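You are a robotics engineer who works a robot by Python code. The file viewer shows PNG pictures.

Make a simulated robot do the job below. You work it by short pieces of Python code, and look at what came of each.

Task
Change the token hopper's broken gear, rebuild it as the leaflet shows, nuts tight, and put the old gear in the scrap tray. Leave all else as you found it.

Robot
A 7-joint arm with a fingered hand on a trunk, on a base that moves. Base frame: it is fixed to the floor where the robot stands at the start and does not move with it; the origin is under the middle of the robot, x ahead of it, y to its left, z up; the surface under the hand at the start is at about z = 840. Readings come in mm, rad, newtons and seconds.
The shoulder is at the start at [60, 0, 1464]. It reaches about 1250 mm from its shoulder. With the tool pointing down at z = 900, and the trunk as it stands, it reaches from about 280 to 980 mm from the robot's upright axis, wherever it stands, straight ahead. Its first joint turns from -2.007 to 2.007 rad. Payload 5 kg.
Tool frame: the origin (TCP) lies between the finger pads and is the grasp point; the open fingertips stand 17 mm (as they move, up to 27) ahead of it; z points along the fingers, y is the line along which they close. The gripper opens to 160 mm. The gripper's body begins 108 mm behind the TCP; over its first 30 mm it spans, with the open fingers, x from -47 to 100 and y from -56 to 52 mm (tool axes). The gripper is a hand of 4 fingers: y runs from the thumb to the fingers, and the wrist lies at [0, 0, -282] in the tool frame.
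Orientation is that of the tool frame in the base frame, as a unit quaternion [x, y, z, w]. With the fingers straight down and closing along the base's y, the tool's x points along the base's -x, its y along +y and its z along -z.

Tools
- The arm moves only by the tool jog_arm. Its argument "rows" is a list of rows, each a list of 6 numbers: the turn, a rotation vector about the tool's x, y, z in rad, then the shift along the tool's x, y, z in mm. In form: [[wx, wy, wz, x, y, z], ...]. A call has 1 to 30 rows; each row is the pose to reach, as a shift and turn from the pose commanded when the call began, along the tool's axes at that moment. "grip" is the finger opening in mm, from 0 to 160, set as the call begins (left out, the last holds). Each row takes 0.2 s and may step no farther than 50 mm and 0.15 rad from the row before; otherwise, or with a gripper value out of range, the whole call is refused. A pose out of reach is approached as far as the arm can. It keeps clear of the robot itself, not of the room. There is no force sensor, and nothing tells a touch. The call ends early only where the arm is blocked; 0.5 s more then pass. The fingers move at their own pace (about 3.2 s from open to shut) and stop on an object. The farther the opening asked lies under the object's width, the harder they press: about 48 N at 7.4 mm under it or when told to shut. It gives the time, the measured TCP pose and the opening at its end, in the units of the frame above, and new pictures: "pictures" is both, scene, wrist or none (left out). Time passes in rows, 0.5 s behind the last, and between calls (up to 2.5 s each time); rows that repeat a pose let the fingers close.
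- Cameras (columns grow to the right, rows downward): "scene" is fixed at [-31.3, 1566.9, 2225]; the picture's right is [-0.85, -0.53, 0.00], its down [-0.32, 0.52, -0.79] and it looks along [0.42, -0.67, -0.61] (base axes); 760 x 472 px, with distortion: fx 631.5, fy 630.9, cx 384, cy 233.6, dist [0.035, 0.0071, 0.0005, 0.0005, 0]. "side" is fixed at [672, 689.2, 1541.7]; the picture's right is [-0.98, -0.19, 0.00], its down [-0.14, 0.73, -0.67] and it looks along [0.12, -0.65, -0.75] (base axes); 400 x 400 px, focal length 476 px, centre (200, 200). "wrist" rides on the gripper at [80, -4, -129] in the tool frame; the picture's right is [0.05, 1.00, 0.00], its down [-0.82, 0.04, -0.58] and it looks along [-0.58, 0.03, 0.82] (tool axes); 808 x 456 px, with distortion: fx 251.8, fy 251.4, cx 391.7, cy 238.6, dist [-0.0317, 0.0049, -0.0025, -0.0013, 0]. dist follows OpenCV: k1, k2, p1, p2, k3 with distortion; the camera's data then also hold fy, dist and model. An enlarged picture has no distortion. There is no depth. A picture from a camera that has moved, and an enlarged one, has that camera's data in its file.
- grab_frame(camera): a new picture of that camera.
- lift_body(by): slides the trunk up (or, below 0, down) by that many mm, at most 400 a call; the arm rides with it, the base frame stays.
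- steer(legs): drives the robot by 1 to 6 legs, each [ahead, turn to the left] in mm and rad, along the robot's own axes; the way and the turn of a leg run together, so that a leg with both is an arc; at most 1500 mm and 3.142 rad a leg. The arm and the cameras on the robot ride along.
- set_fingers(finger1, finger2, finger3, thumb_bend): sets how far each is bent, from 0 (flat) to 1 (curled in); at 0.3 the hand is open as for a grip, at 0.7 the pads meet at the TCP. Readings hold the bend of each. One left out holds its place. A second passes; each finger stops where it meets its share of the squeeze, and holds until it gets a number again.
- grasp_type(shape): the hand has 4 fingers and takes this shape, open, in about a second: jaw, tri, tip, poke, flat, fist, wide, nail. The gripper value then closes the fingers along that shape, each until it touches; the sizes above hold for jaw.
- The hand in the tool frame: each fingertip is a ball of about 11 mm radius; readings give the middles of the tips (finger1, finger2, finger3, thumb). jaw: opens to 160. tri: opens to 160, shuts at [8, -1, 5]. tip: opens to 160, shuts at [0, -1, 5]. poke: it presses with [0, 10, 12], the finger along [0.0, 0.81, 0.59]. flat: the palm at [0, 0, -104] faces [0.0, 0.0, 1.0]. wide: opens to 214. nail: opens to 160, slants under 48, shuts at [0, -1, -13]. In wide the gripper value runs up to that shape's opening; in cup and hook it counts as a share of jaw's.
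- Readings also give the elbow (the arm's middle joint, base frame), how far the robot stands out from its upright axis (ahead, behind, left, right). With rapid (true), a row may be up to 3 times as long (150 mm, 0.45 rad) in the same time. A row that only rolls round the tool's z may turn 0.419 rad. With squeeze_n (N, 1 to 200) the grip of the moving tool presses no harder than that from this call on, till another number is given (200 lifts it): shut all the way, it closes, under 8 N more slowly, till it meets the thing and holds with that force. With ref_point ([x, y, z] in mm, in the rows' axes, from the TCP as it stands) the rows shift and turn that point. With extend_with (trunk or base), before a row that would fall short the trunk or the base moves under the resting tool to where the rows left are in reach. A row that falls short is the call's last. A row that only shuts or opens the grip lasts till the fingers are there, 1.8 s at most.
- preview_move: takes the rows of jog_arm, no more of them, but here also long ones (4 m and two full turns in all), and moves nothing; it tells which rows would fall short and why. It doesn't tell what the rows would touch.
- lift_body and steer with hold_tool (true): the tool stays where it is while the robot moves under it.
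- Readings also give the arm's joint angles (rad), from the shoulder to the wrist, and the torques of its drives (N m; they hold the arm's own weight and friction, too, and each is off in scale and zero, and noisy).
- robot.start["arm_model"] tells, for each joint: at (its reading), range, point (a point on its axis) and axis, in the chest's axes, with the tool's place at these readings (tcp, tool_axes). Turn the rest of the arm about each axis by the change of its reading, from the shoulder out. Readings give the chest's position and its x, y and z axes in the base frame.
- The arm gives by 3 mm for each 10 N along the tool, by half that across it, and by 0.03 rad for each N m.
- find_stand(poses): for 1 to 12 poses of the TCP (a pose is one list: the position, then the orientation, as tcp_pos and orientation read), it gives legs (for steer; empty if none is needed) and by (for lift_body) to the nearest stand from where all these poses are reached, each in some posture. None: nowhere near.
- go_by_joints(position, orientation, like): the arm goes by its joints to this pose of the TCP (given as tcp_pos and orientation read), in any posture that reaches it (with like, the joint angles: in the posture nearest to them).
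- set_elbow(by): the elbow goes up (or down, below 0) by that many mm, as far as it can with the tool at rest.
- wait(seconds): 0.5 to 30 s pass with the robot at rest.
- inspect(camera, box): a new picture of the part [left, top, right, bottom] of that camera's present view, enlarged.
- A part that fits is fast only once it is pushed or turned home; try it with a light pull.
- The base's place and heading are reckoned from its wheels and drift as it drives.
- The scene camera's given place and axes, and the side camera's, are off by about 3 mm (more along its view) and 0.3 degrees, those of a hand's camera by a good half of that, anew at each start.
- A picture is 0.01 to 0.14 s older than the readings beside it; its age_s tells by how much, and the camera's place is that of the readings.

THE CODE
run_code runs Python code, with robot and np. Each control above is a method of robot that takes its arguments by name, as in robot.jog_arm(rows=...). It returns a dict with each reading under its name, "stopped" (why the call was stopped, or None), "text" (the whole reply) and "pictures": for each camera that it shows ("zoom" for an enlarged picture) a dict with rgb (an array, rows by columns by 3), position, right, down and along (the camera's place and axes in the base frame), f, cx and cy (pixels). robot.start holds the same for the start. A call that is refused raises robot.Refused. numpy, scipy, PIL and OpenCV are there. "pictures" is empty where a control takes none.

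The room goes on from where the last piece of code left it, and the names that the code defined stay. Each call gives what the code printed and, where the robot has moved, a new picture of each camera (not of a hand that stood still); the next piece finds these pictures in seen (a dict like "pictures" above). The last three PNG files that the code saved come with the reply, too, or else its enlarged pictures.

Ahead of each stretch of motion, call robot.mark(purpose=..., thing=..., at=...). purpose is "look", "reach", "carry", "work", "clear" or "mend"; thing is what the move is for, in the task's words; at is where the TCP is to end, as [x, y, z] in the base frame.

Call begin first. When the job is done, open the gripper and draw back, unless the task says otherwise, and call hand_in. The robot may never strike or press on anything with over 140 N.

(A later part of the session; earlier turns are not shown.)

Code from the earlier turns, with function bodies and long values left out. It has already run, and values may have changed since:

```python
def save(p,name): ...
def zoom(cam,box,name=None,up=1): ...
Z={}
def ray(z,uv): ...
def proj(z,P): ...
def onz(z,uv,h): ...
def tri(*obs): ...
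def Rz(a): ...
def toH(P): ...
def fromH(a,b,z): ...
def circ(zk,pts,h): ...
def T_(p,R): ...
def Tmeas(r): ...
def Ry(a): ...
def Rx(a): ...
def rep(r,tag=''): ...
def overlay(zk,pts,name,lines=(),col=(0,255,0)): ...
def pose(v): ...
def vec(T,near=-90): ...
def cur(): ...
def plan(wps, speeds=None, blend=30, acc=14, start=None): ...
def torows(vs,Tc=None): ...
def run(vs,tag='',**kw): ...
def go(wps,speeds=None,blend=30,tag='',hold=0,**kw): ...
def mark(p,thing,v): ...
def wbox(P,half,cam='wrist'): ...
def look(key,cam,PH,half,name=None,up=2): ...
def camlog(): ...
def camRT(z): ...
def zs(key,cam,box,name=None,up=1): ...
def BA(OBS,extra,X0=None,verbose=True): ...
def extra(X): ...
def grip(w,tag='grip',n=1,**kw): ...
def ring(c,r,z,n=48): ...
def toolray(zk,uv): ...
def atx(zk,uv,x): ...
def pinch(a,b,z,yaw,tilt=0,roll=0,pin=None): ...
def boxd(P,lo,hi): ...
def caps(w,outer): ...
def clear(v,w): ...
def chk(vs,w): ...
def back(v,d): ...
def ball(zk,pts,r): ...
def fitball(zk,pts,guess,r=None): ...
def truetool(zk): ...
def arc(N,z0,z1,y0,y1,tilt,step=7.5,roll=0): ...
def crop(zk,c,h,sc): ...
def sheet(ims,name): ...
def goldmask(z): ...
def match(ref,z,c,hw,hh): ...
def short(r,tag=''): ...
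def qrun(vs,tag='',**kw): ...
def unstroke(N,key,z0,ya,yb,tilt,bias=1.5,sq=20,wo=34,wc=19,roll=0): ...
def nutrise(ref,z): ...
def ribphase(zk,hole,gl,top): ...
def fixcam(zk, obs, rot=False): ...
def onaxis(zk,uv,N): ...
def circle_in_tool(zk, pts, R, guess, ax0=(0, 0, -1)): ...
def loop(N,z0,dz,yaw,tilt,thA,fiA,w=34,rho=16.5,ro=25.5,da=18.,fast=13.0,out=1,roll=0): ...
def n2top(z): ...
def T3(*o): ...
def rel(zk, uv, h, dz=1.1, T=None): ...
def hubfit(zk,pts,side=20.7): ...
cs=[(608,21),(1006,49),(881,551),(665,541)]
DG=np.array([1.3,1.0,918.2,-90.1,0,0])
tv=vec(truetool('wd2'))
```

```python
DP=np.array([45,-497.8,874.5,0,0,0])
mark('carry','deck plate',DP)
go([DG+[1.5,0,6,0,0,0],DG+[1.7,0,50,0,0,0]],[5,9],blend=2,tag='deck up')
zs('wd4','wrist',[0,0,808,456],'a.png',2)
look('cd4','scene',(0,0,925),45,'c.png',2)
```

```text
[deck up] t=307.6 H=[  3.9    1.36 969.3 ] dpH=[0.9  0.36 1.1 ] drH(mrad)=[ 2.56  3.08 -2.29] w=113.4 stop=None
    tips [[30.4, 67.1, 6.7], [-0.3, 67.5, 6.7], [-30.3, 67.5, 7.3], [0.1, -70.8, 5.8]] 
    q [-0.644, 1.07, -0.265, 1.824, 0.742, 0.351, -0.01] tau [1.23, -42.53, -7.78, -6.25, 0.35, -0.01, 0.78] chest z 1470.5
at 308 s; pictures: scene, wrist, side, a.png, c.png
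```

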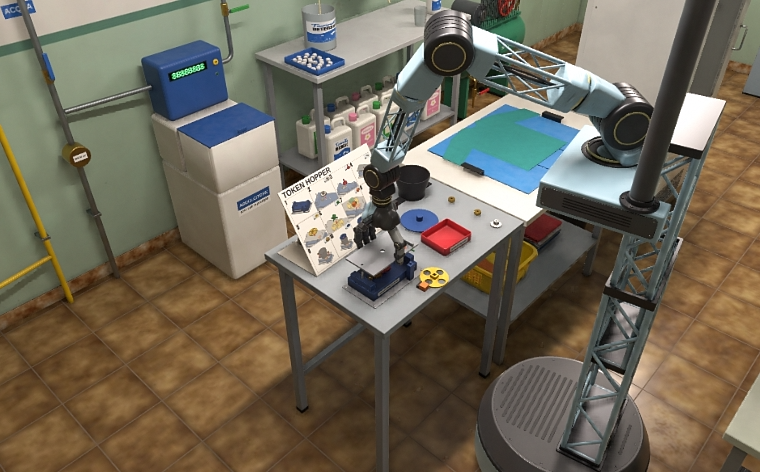

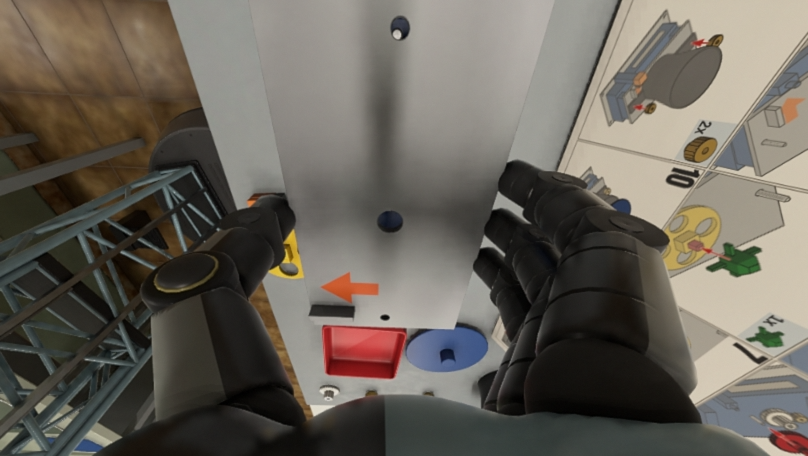

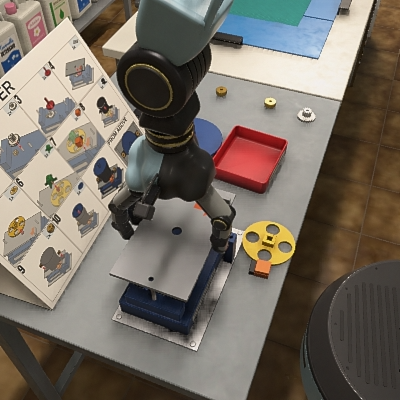

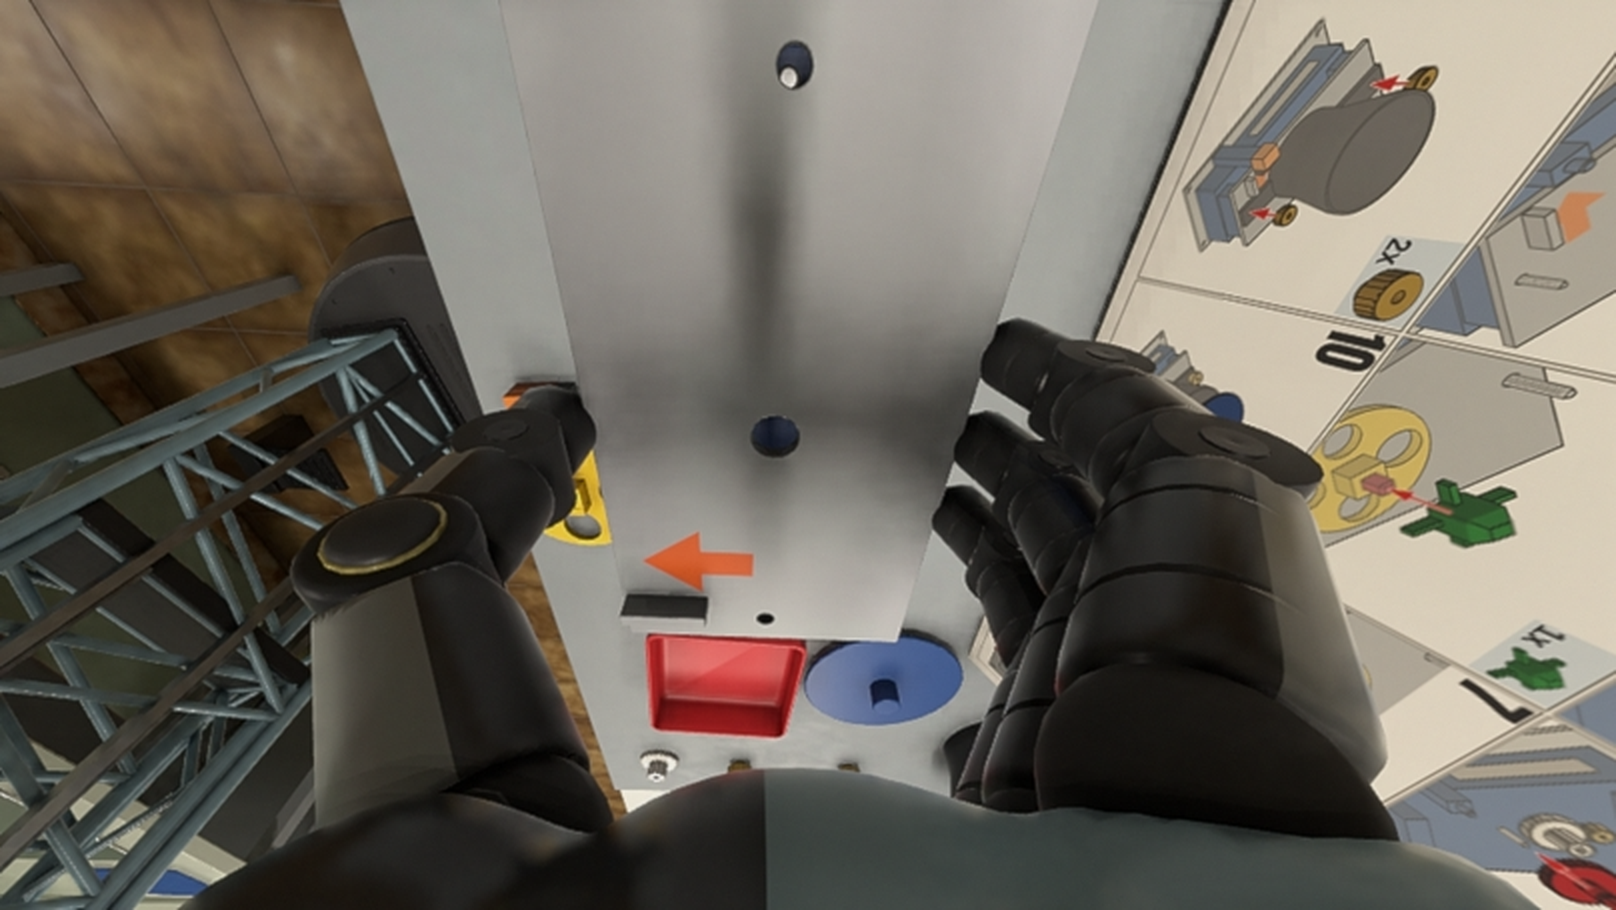

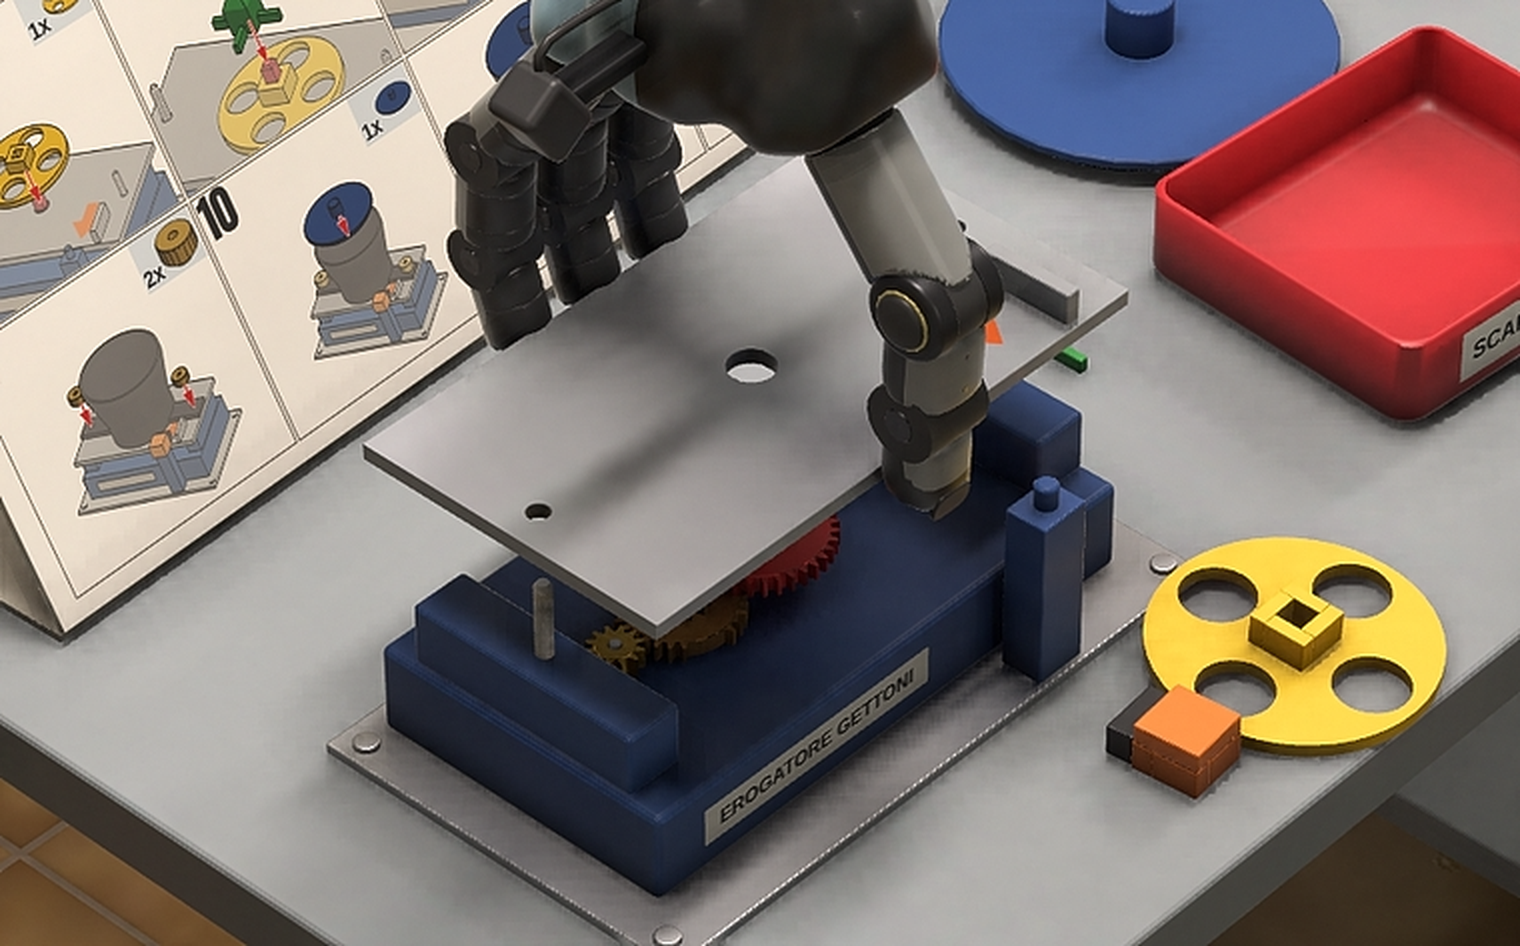

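```python
look('sn','side',(0,-495,860),55,'a.png',3)
look('cn','scene',(0,-495,860),22,'b.png',2)
zs('wn','wrist',[300,340,480,440],'c.png',2)
for p in [(775,436),(794,64),(765,618)]:
    o,d=toolray('wd4',p); print(o+d*(3.2-o[2])/d[2])
```

```text
[ 0.76 -1.2   3.2 ]
[92.56 -1.6   3.2 ]
[-91.34  -1.1    3.2 ]
at 308 s; pictures: a.png, b.png, c.png
```

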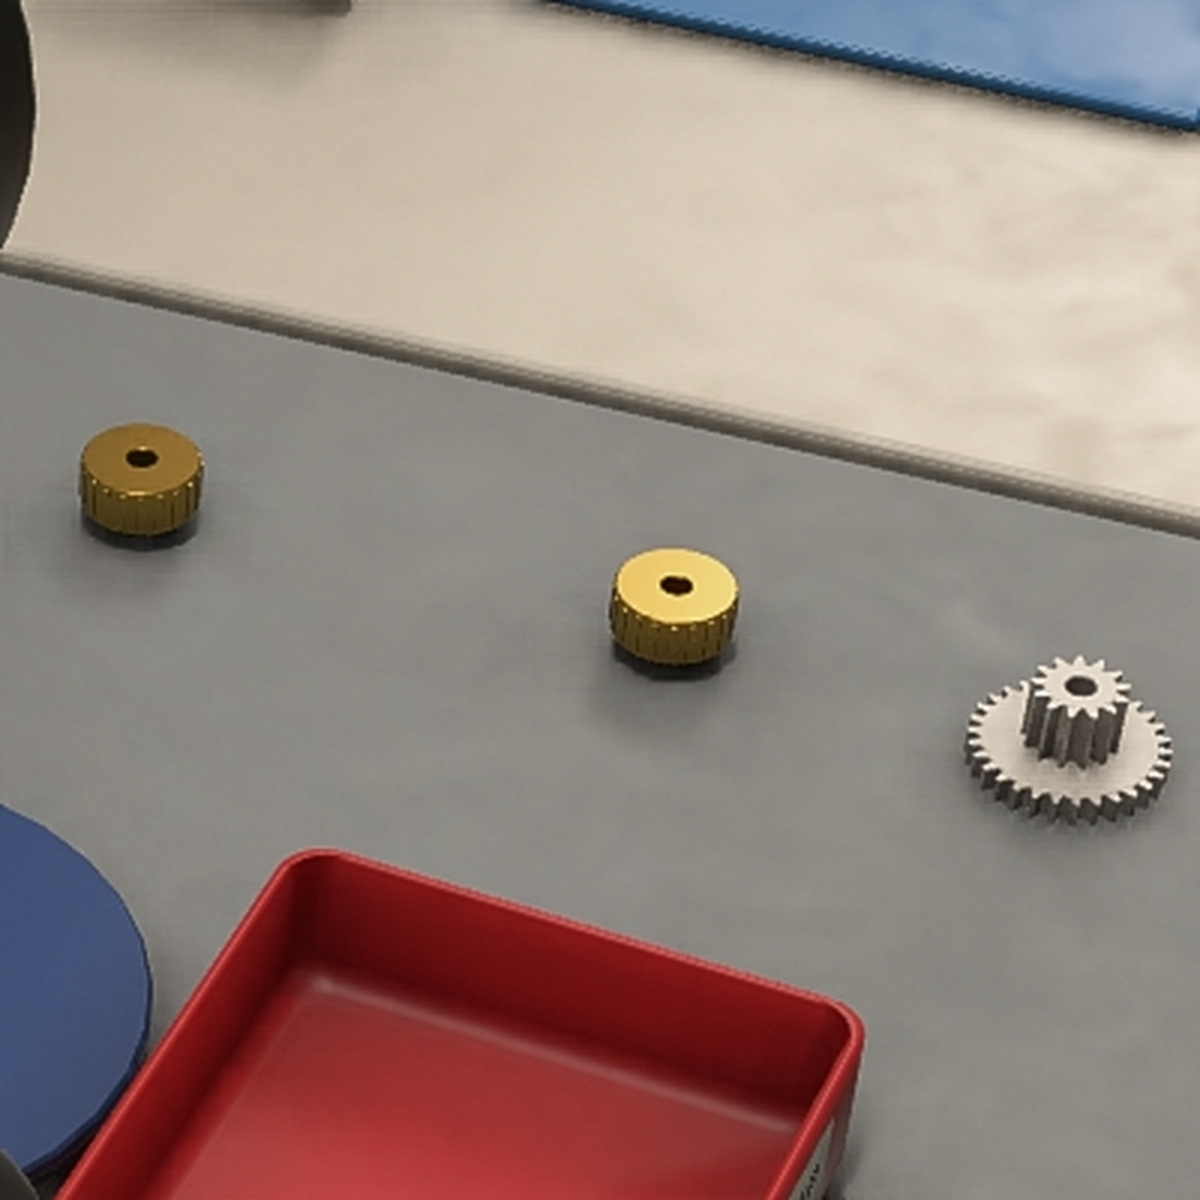

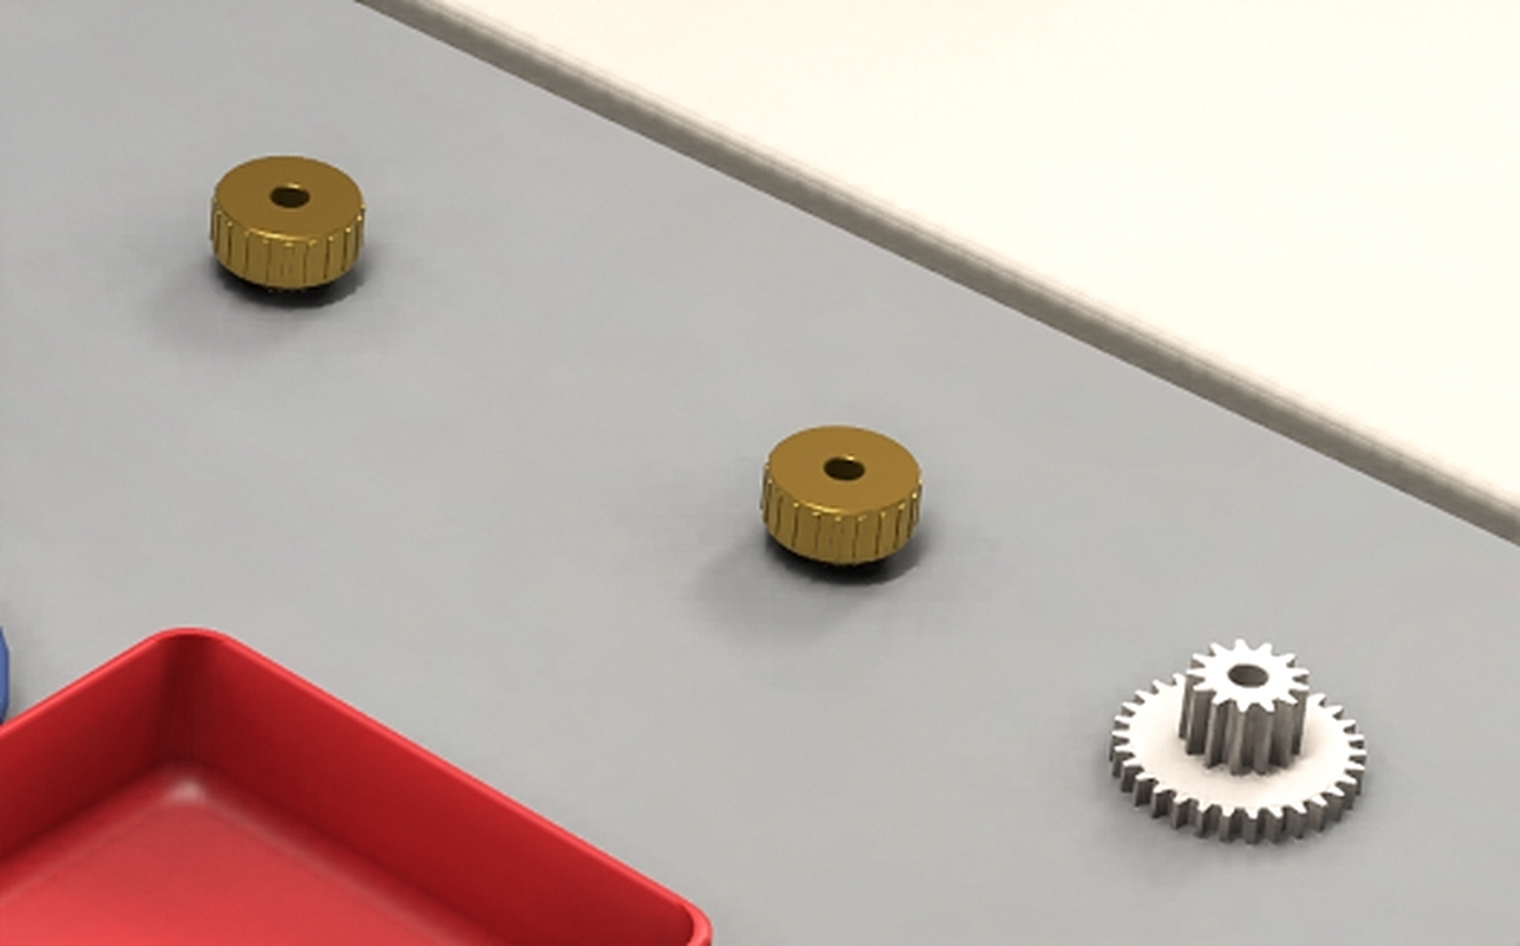

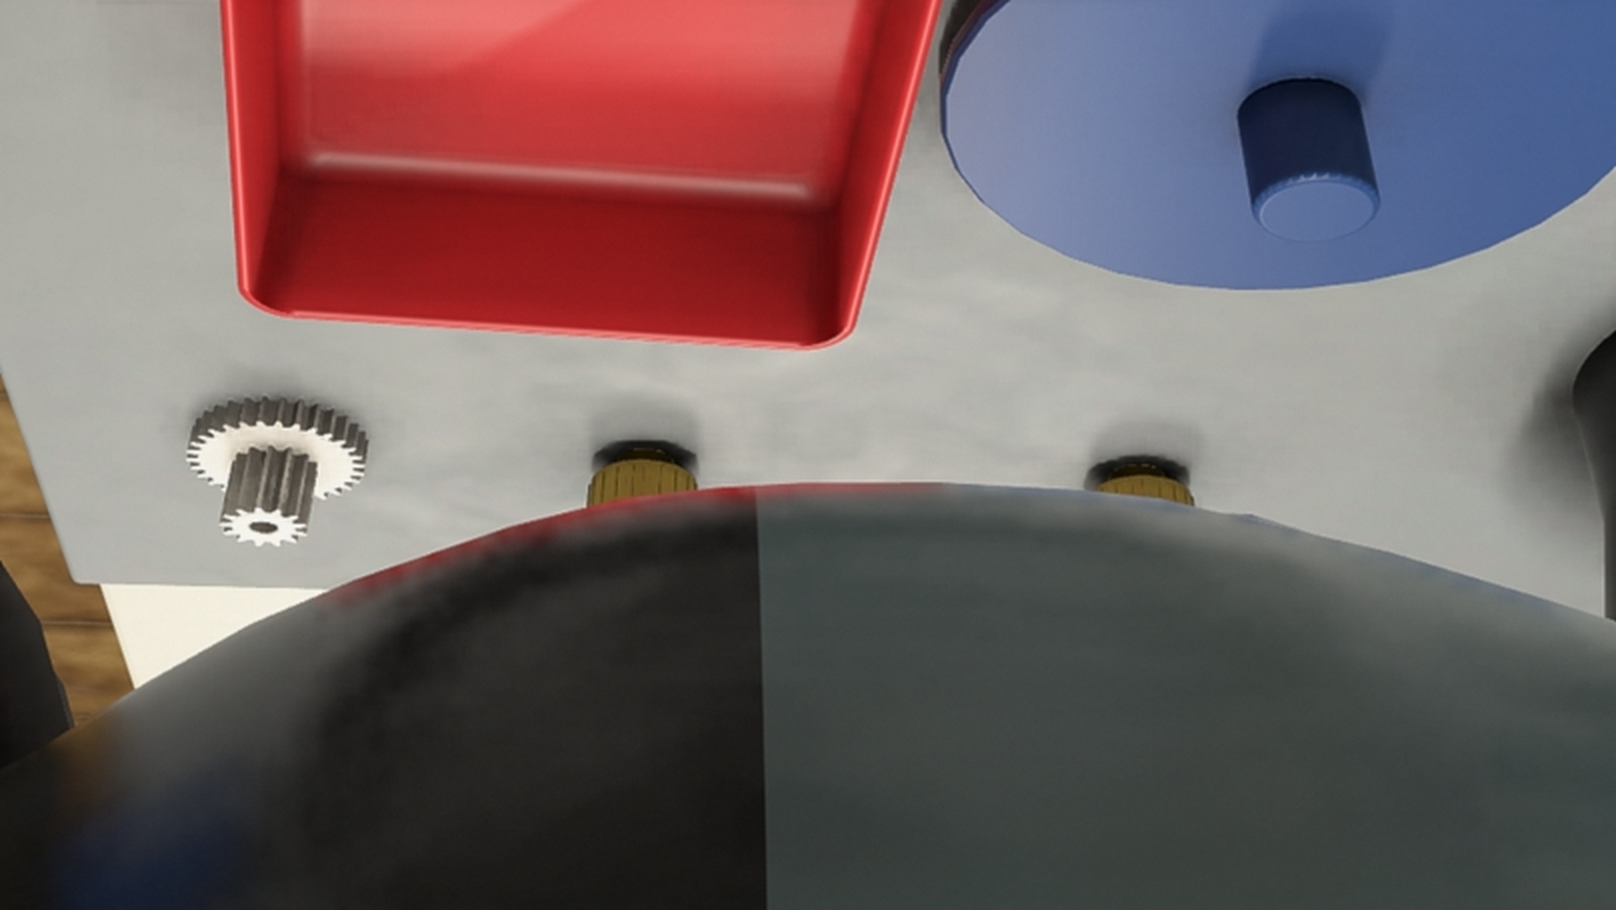

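```python
a=T3(('sn',(142,458)),('cn',(290,195))); b=T3(('sn',(676,585)),('cn',(844,468))); g=T3(('sn',(1080,686)),('cn',(1248,675)))
print(a,b,g, toH(onz('sn',(142,458),867.2)),toH(onz('sn',(676,585),867.2)),toH(onz('sn',(1080,686),870.7)))
mid=(toH(onz('sn',(142,458),867.2))+toH(onz('sn',(676,585),867.2)))/2
DP=np.array([45.5,mid[1]+1.9,874.3,-0.5,0,0]); print(DP)
mark('carry','deck plate',DP)
vs=plan([(45.5,DP[1],966,-0.5),DP+[0,0,12,0,0,0]],[34,20],blend=45,acc=10)
print(len(vs)); print(np.round(np.array(vs)[-10:],1))
run(vs,'deck over nuts')
look('sd5','side',(45,-497,880),70,'a.png',3)
look('cd5','scene',(45,-497,880),32,'b.png',2)
zs('wd5','wrist',[0,0,808,456],'c.png',2)
```

```text
(array([ 105.3, -497.5,  867.7]), np.float64(0.3)) (array([ -15.8, -496.3,  867.4]), np.float64(0.2)) (array([-104.1, -488.8,  871.2]), np.float64(0.2)) [ 105.38 -497.62  867.2 ] [ -15.77 -496.28  867.2 ] [-104.07 -489.07  870.7 ]
[  45.5  -495.05  874.3    -0.5     0.      0.  ]
21
[[  32.3 -341.1  966.7  -28.3    0.     0. ]
 [  35.1 -373.2  966.5  -22.5    0.     0. ]
 [  37.8 -405.3  966.4  -16.7    0.     0. ]
 [  40.6 -437.4  966.3  -10.9    0.     0. ]
 [  43.2 -468.3  964.2   -5.3    0.     0. ]
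 [  45.  -489.5  949.5   -1.5    0.     0. ]
 [  45.5 -494.9  929.1   -0.5    0.     0. ]
 [  45.5 -495.   909.4   -0.5    0.     0. ]
 [  45.5 -495.   893.1   -0.5    0.     0. ]
 [  45.5 -495.   886.3   -0.5    0.     0. ]]
[deck over nuts] t=312.2 H=[  45.67 -494.63  886.4 ] dpH=[0.17 0.42 0.1 ] drH(mrad)=[ 1.99  0.18 -6.32] w=113.4 stop=None
    tips [[30.4, 67.1, 6.7], [-0.3, 67.5, 6.7], [-30.3, 67.5, 7.3], [0.1, -70.8, 5.8]] 
    q [0.464, 1.176, 0.035, 1.869, -0.318, 0.101, -1.506] tau [1.11, -42.83, -2.39, -2.82, 0.51, -0.13, 0.78] chest z 1470.4
at 312 s; pictures: scene, wrist, side, a.png, b.png, c.png
```

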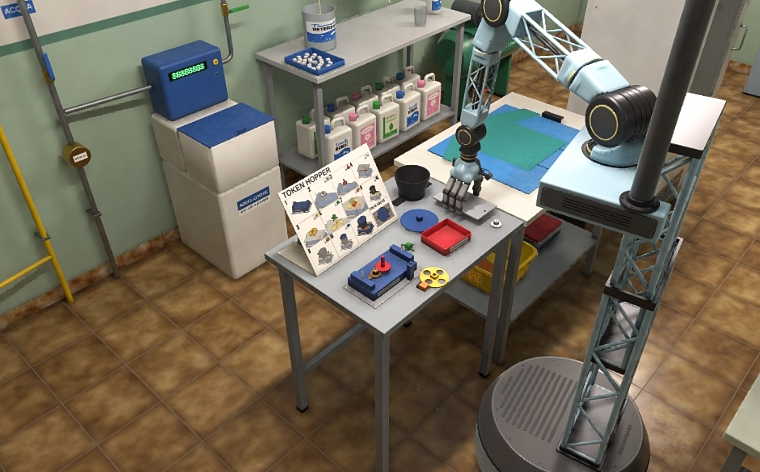

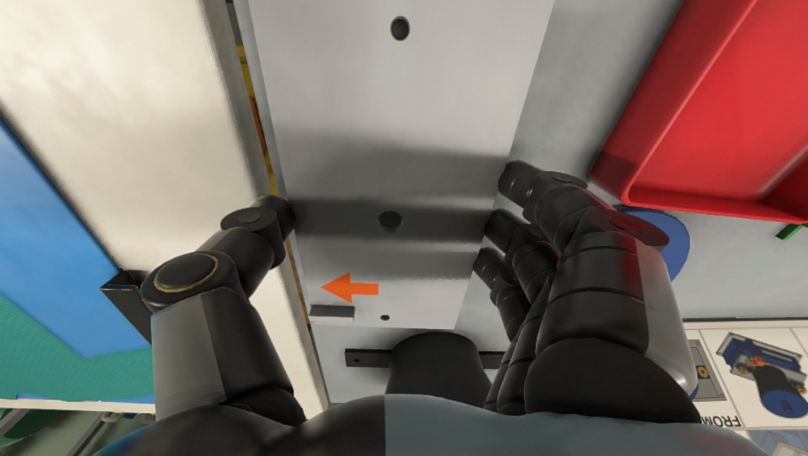

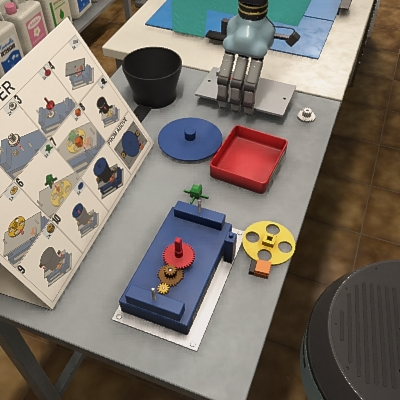

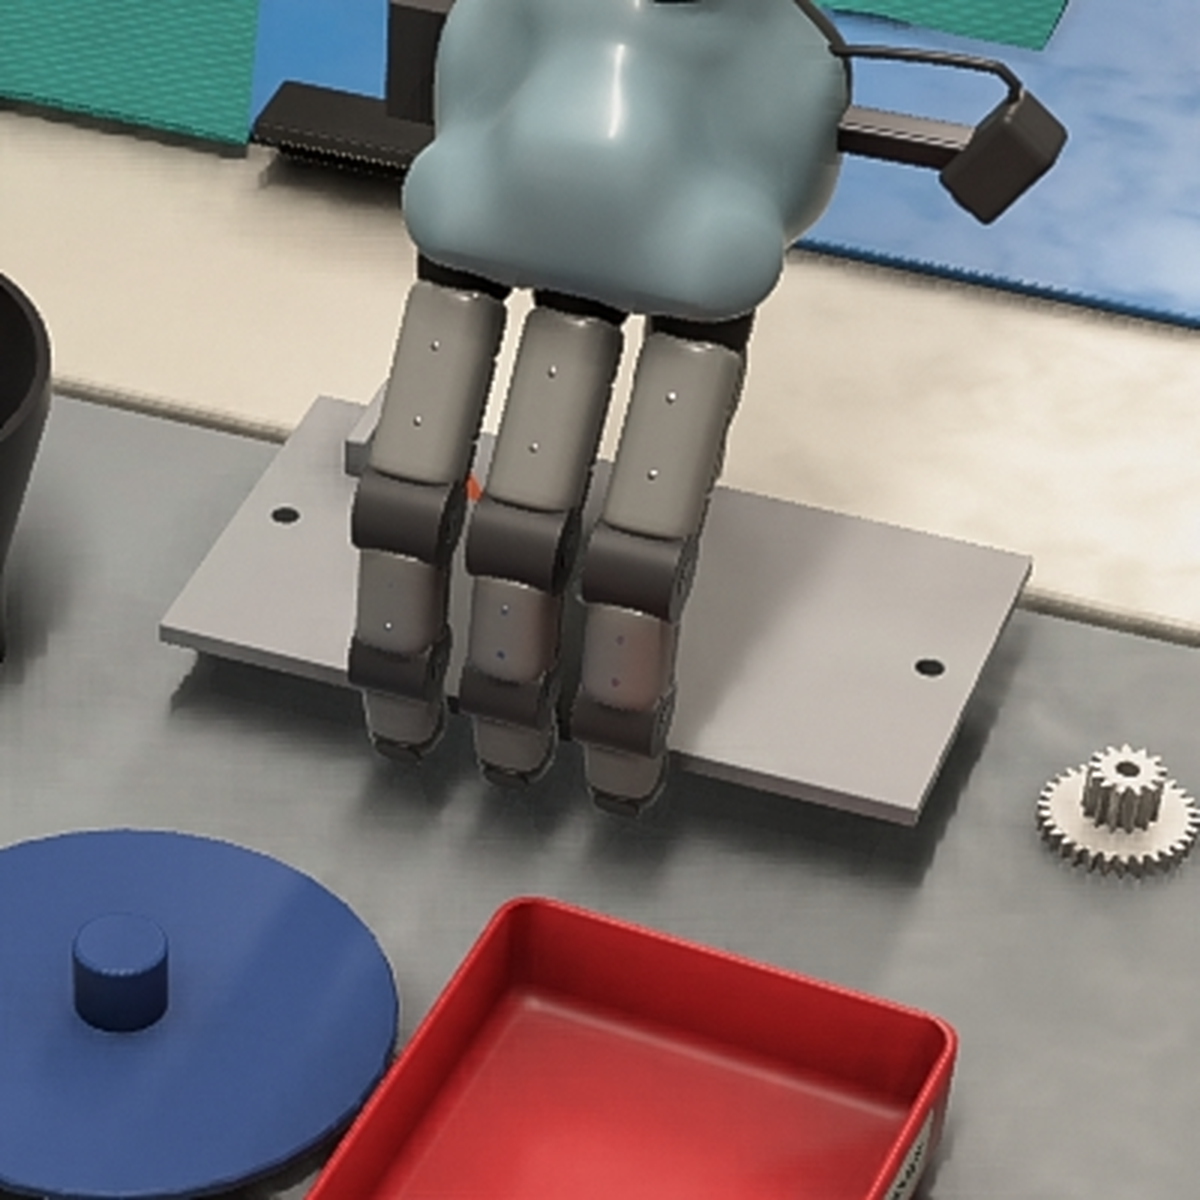

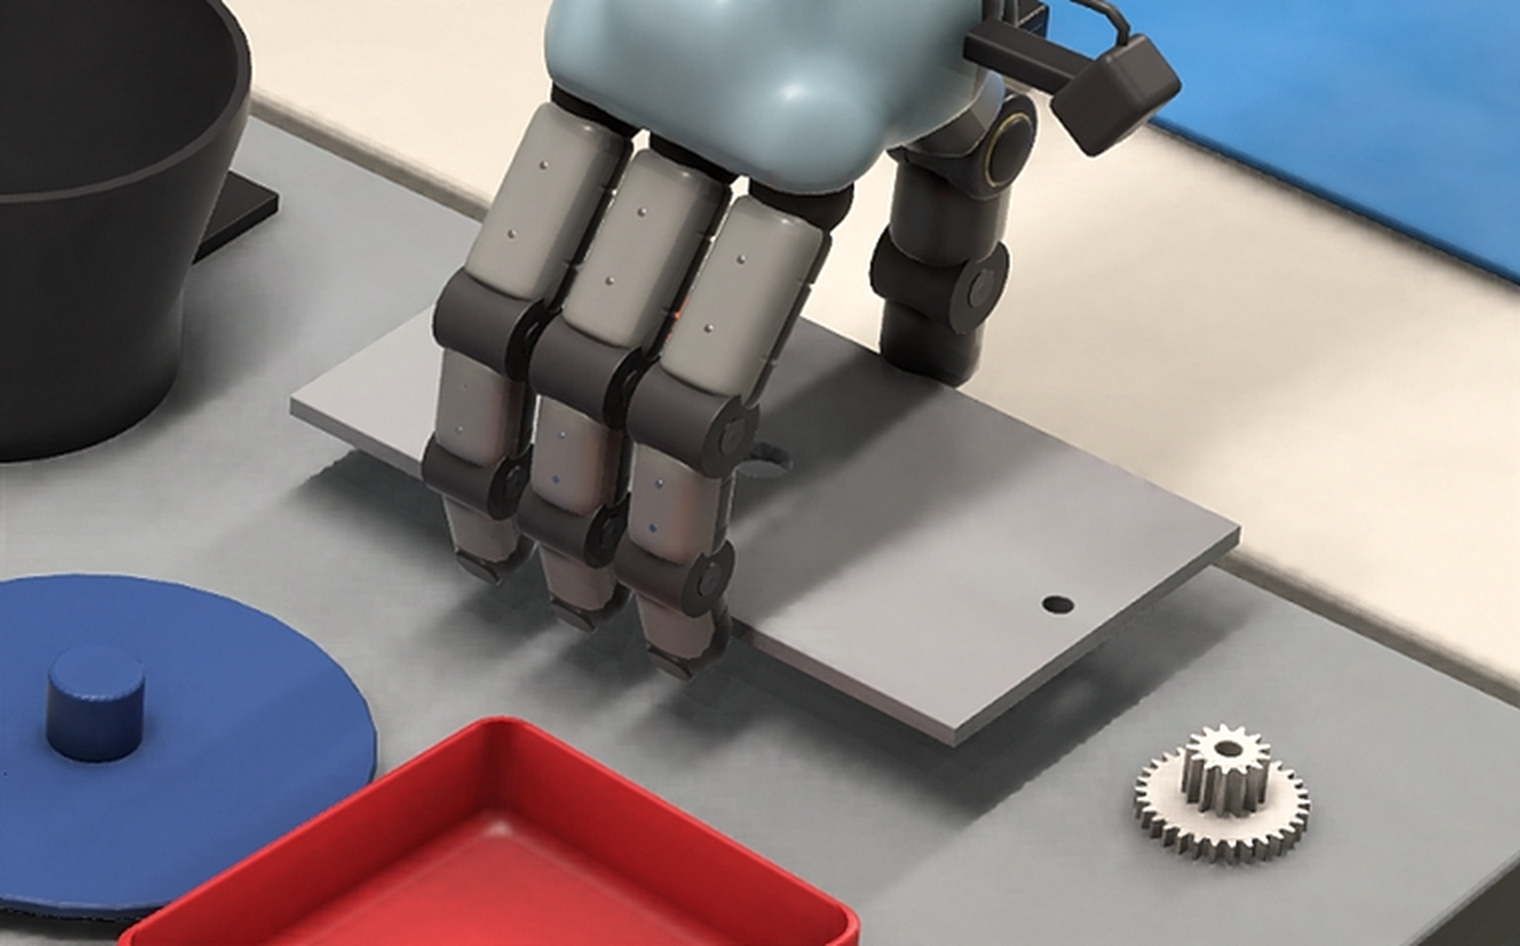

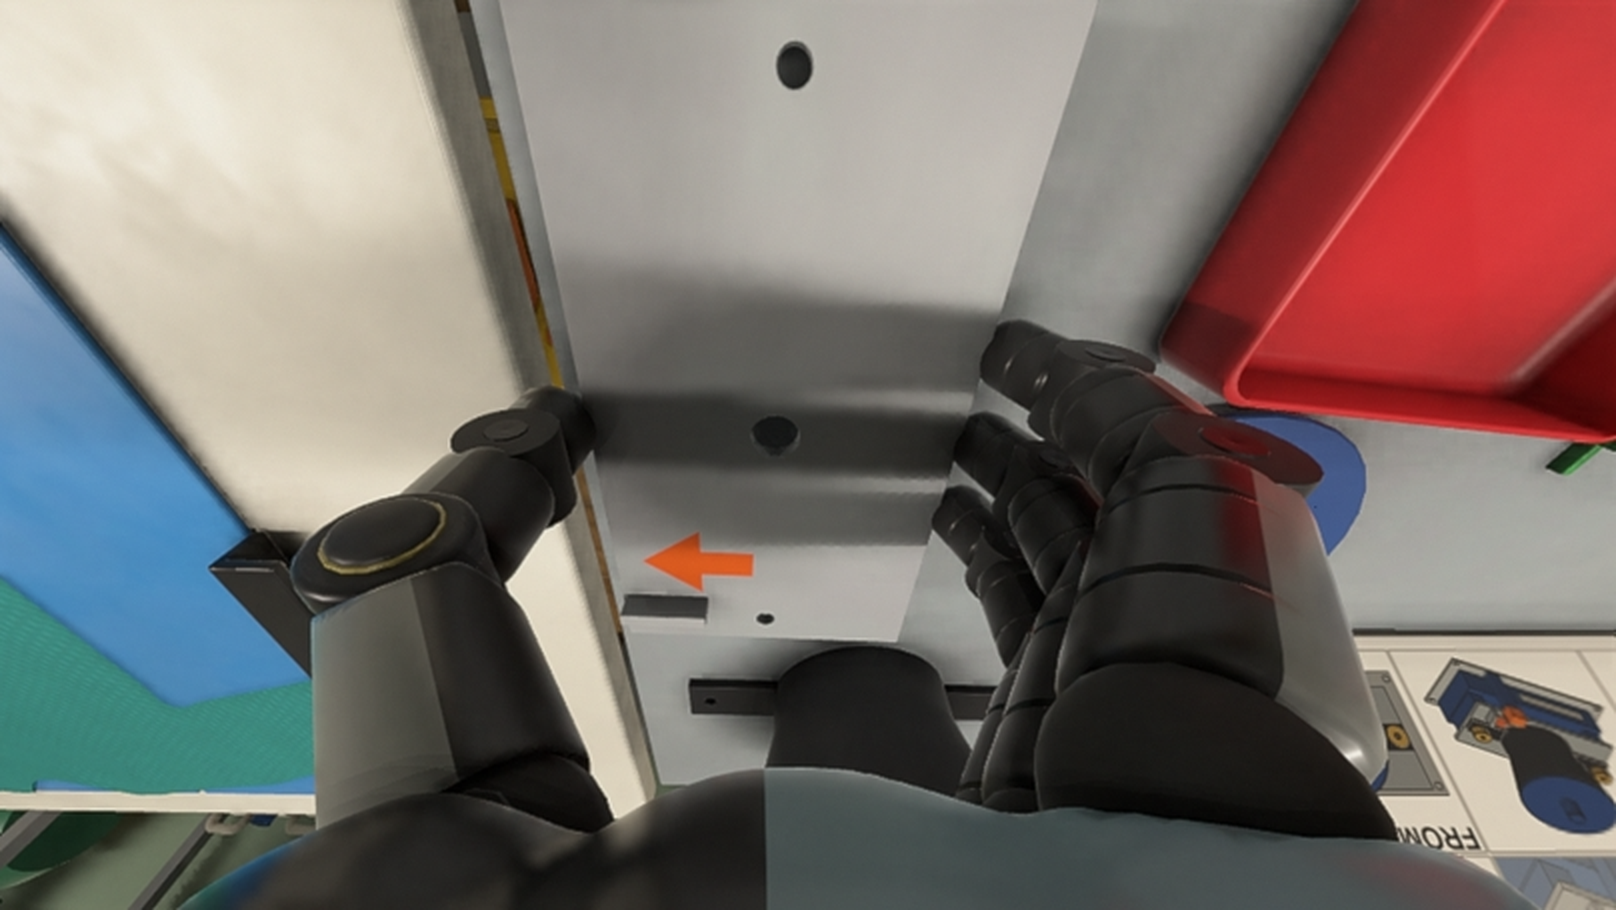

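```python
print(T3(('sd5',(930,667)),('cd5',(1058,604))),T3(('sd5',(917,808)),('cd5',(954,729))),T3(('sd5',(1032,557)),('cd5',(1240,528))),T3(('sd5',(160,627)),('cd5',(290,398))))
print(toH(onz('sd5',(930,667),884)),toH(onz('sd5',(286,515),884)))
look('sgear','side',(0,35,900),33.4,'a.png',3)
look('cgear','scene',(0,35,905),19,'b.png',2)
```

```text
(array([ -47.2, -495.5,  883.9]), np.float64(0.2)) (array([ -59.6, -434.8,  884.9]), np.float64(0.1)) (array([ -60.3, -555.6,  882.3]), np.float64(0.1)) (array([ 149.9, -437.2,  884.2]), np.float64(0.2))
[ -47.27 -495.02  884.  ] [ 136.55 -497.44  884.  ]
at 312 s; pictures: a.png, b.png
```

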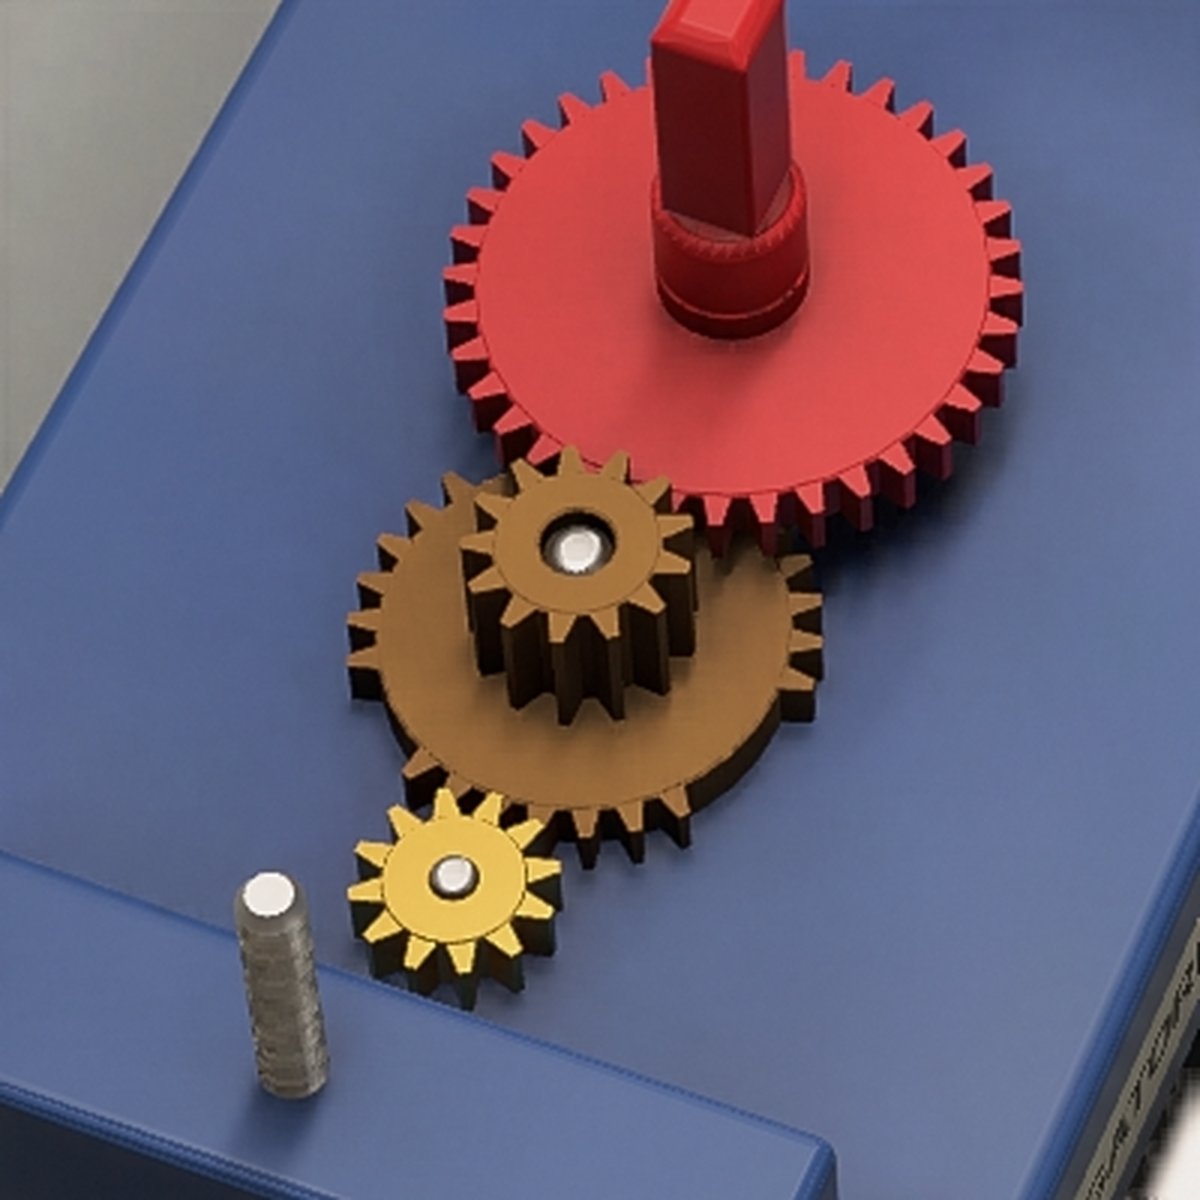

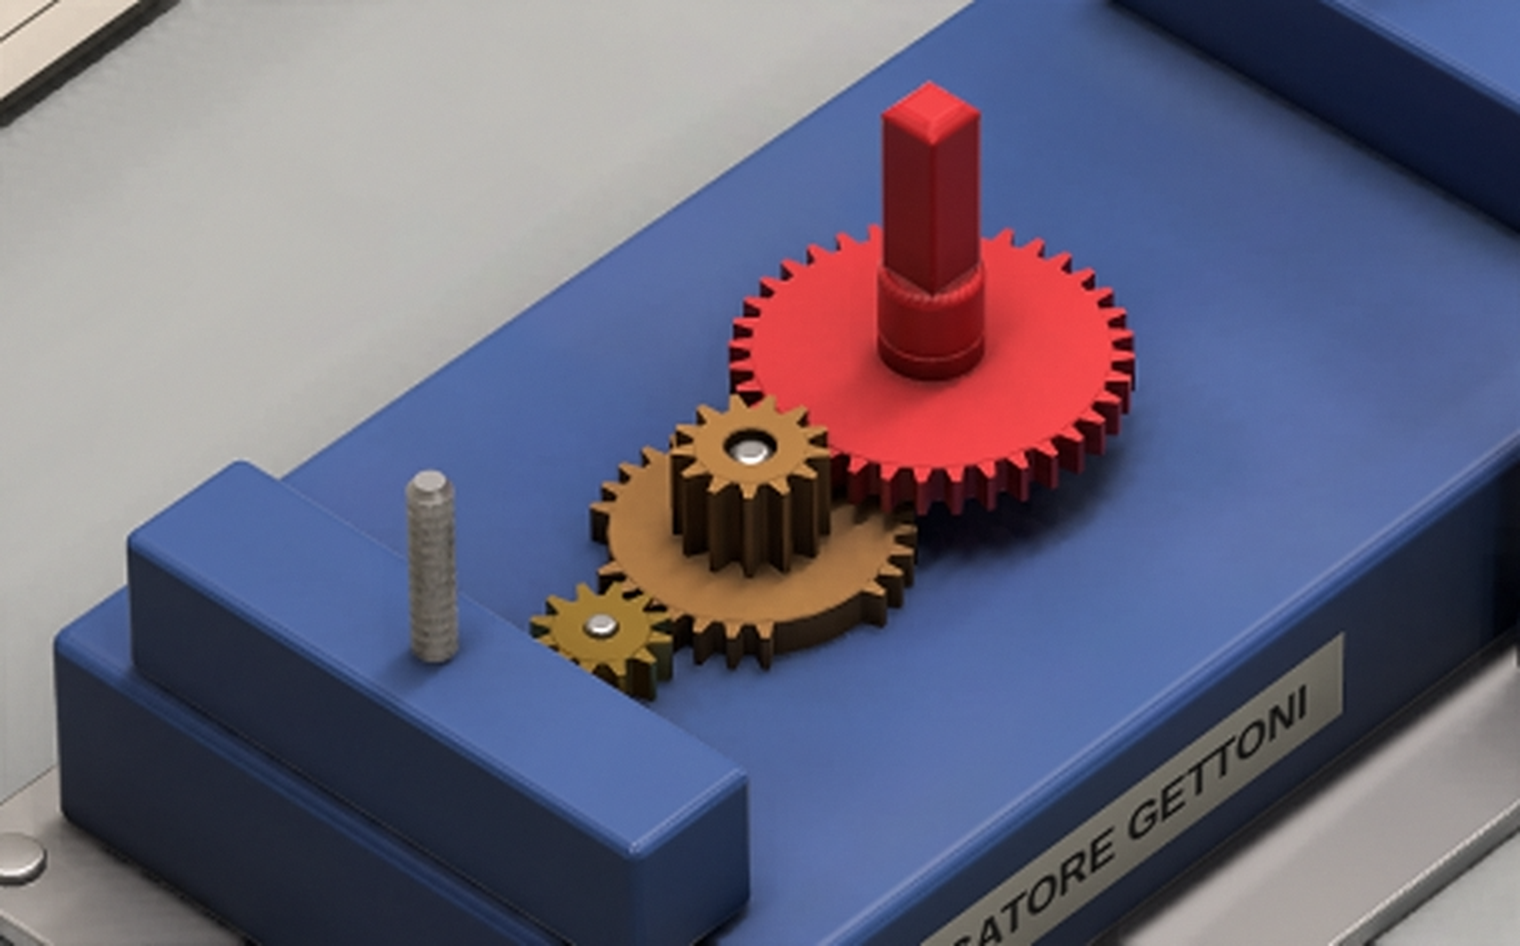

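```python
print('pinW',T3(('sgear',(578,550)),('cgear',(750,452))),'old top',T3(('sgear',(577,541)),('cgear',(750,444))))
print('brass',T3(('sgear',(454,874)),('cgear',(601,624))),'stud',T3(('sgear',(269,894)),('cgear',(430,481))),'shaft top',onaxis('cgear',(931,103),(1.8,.9)))
print('wall corner',T3(('sgear',(828,1150)),('cgear',(744,773))))
DP=np.array([45.5,-495.05,875.0,-0.5,0,0])
go([DP],[5],tag='deck down')
look('sd6','side',(45,-497,880),70,None,3)
print(match(Z['sd5'],Z['sd6'],(310,222),12,10))
mark('clear','deck plate',DP+[0,0,40,0,0,0])
grip(134,'release deck')
look('cd7','scene',(45,-497,880),32,'b.png',2)
zs('wd7','wrist',[0,0,808,456],'c.png',2)
```

```text
pinW (array([  1.6,  35.2, 907.6]), np.float64(0.1)) old top (array([  1.7,  35.1, 908.8]), np.float64(0.1))
brass (array([  1.7,  63.1, 896.4]), np.float64(0.1)) stud (array([  1.8,  92.9, 939.4]), np.float64(0.1)) shaft top [  1.64   0.75 944.54]
wall corner (array([-42.6,  83.5, 911.3]), np.float64(0.2))
[deck down] t=313.2 H=[  46.07 -495.68  876.7 ] dpH=[ 0.57 -0.63  1.7 ] drH(mrad)=[ 1.99  0.18 -6.32] w=113.4 stop=None
    tips [[30.4, 67.1, 6.7], [-0.3, 67.5, 6.7], [-30.3, 67.5, 7.3], [-0.6, -71.3, 4.3]] 
    q [0.461, 1.196, 0.031, 1.859, -0.319, 0.093, -1.503] tau [0.95, -41.7, -2.47, -3.63, 0.5, -0.06, 0.76] chest z 1470.5
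(array([-1., 11.]), 0.9835574626922607)
[release deck] t=314.7 H=[  45.76 -496.14  876.3 ] dpH=[ 0.26 -1.09  1.3 ] drH(mrad)=[ 1.99  0.18 -6.32] w=134.0 stop=None
    tips [[29.8, 77.9, 6.9], [0.2, 77.2, 7.0], [-30.8, 76.9, 7.4], [0.4, -80.0, 4.1]] 
    q [0.461, 1.196, 0.031, 1.859, -0.319, 0.091, -1.503] tau [1.47, -41.75, -2.33, -3.2, 0.42, -0.02, 0.76] chest z 1470.4
at 315 s; pictures: scene, wrist, side, b.png, c.png
```

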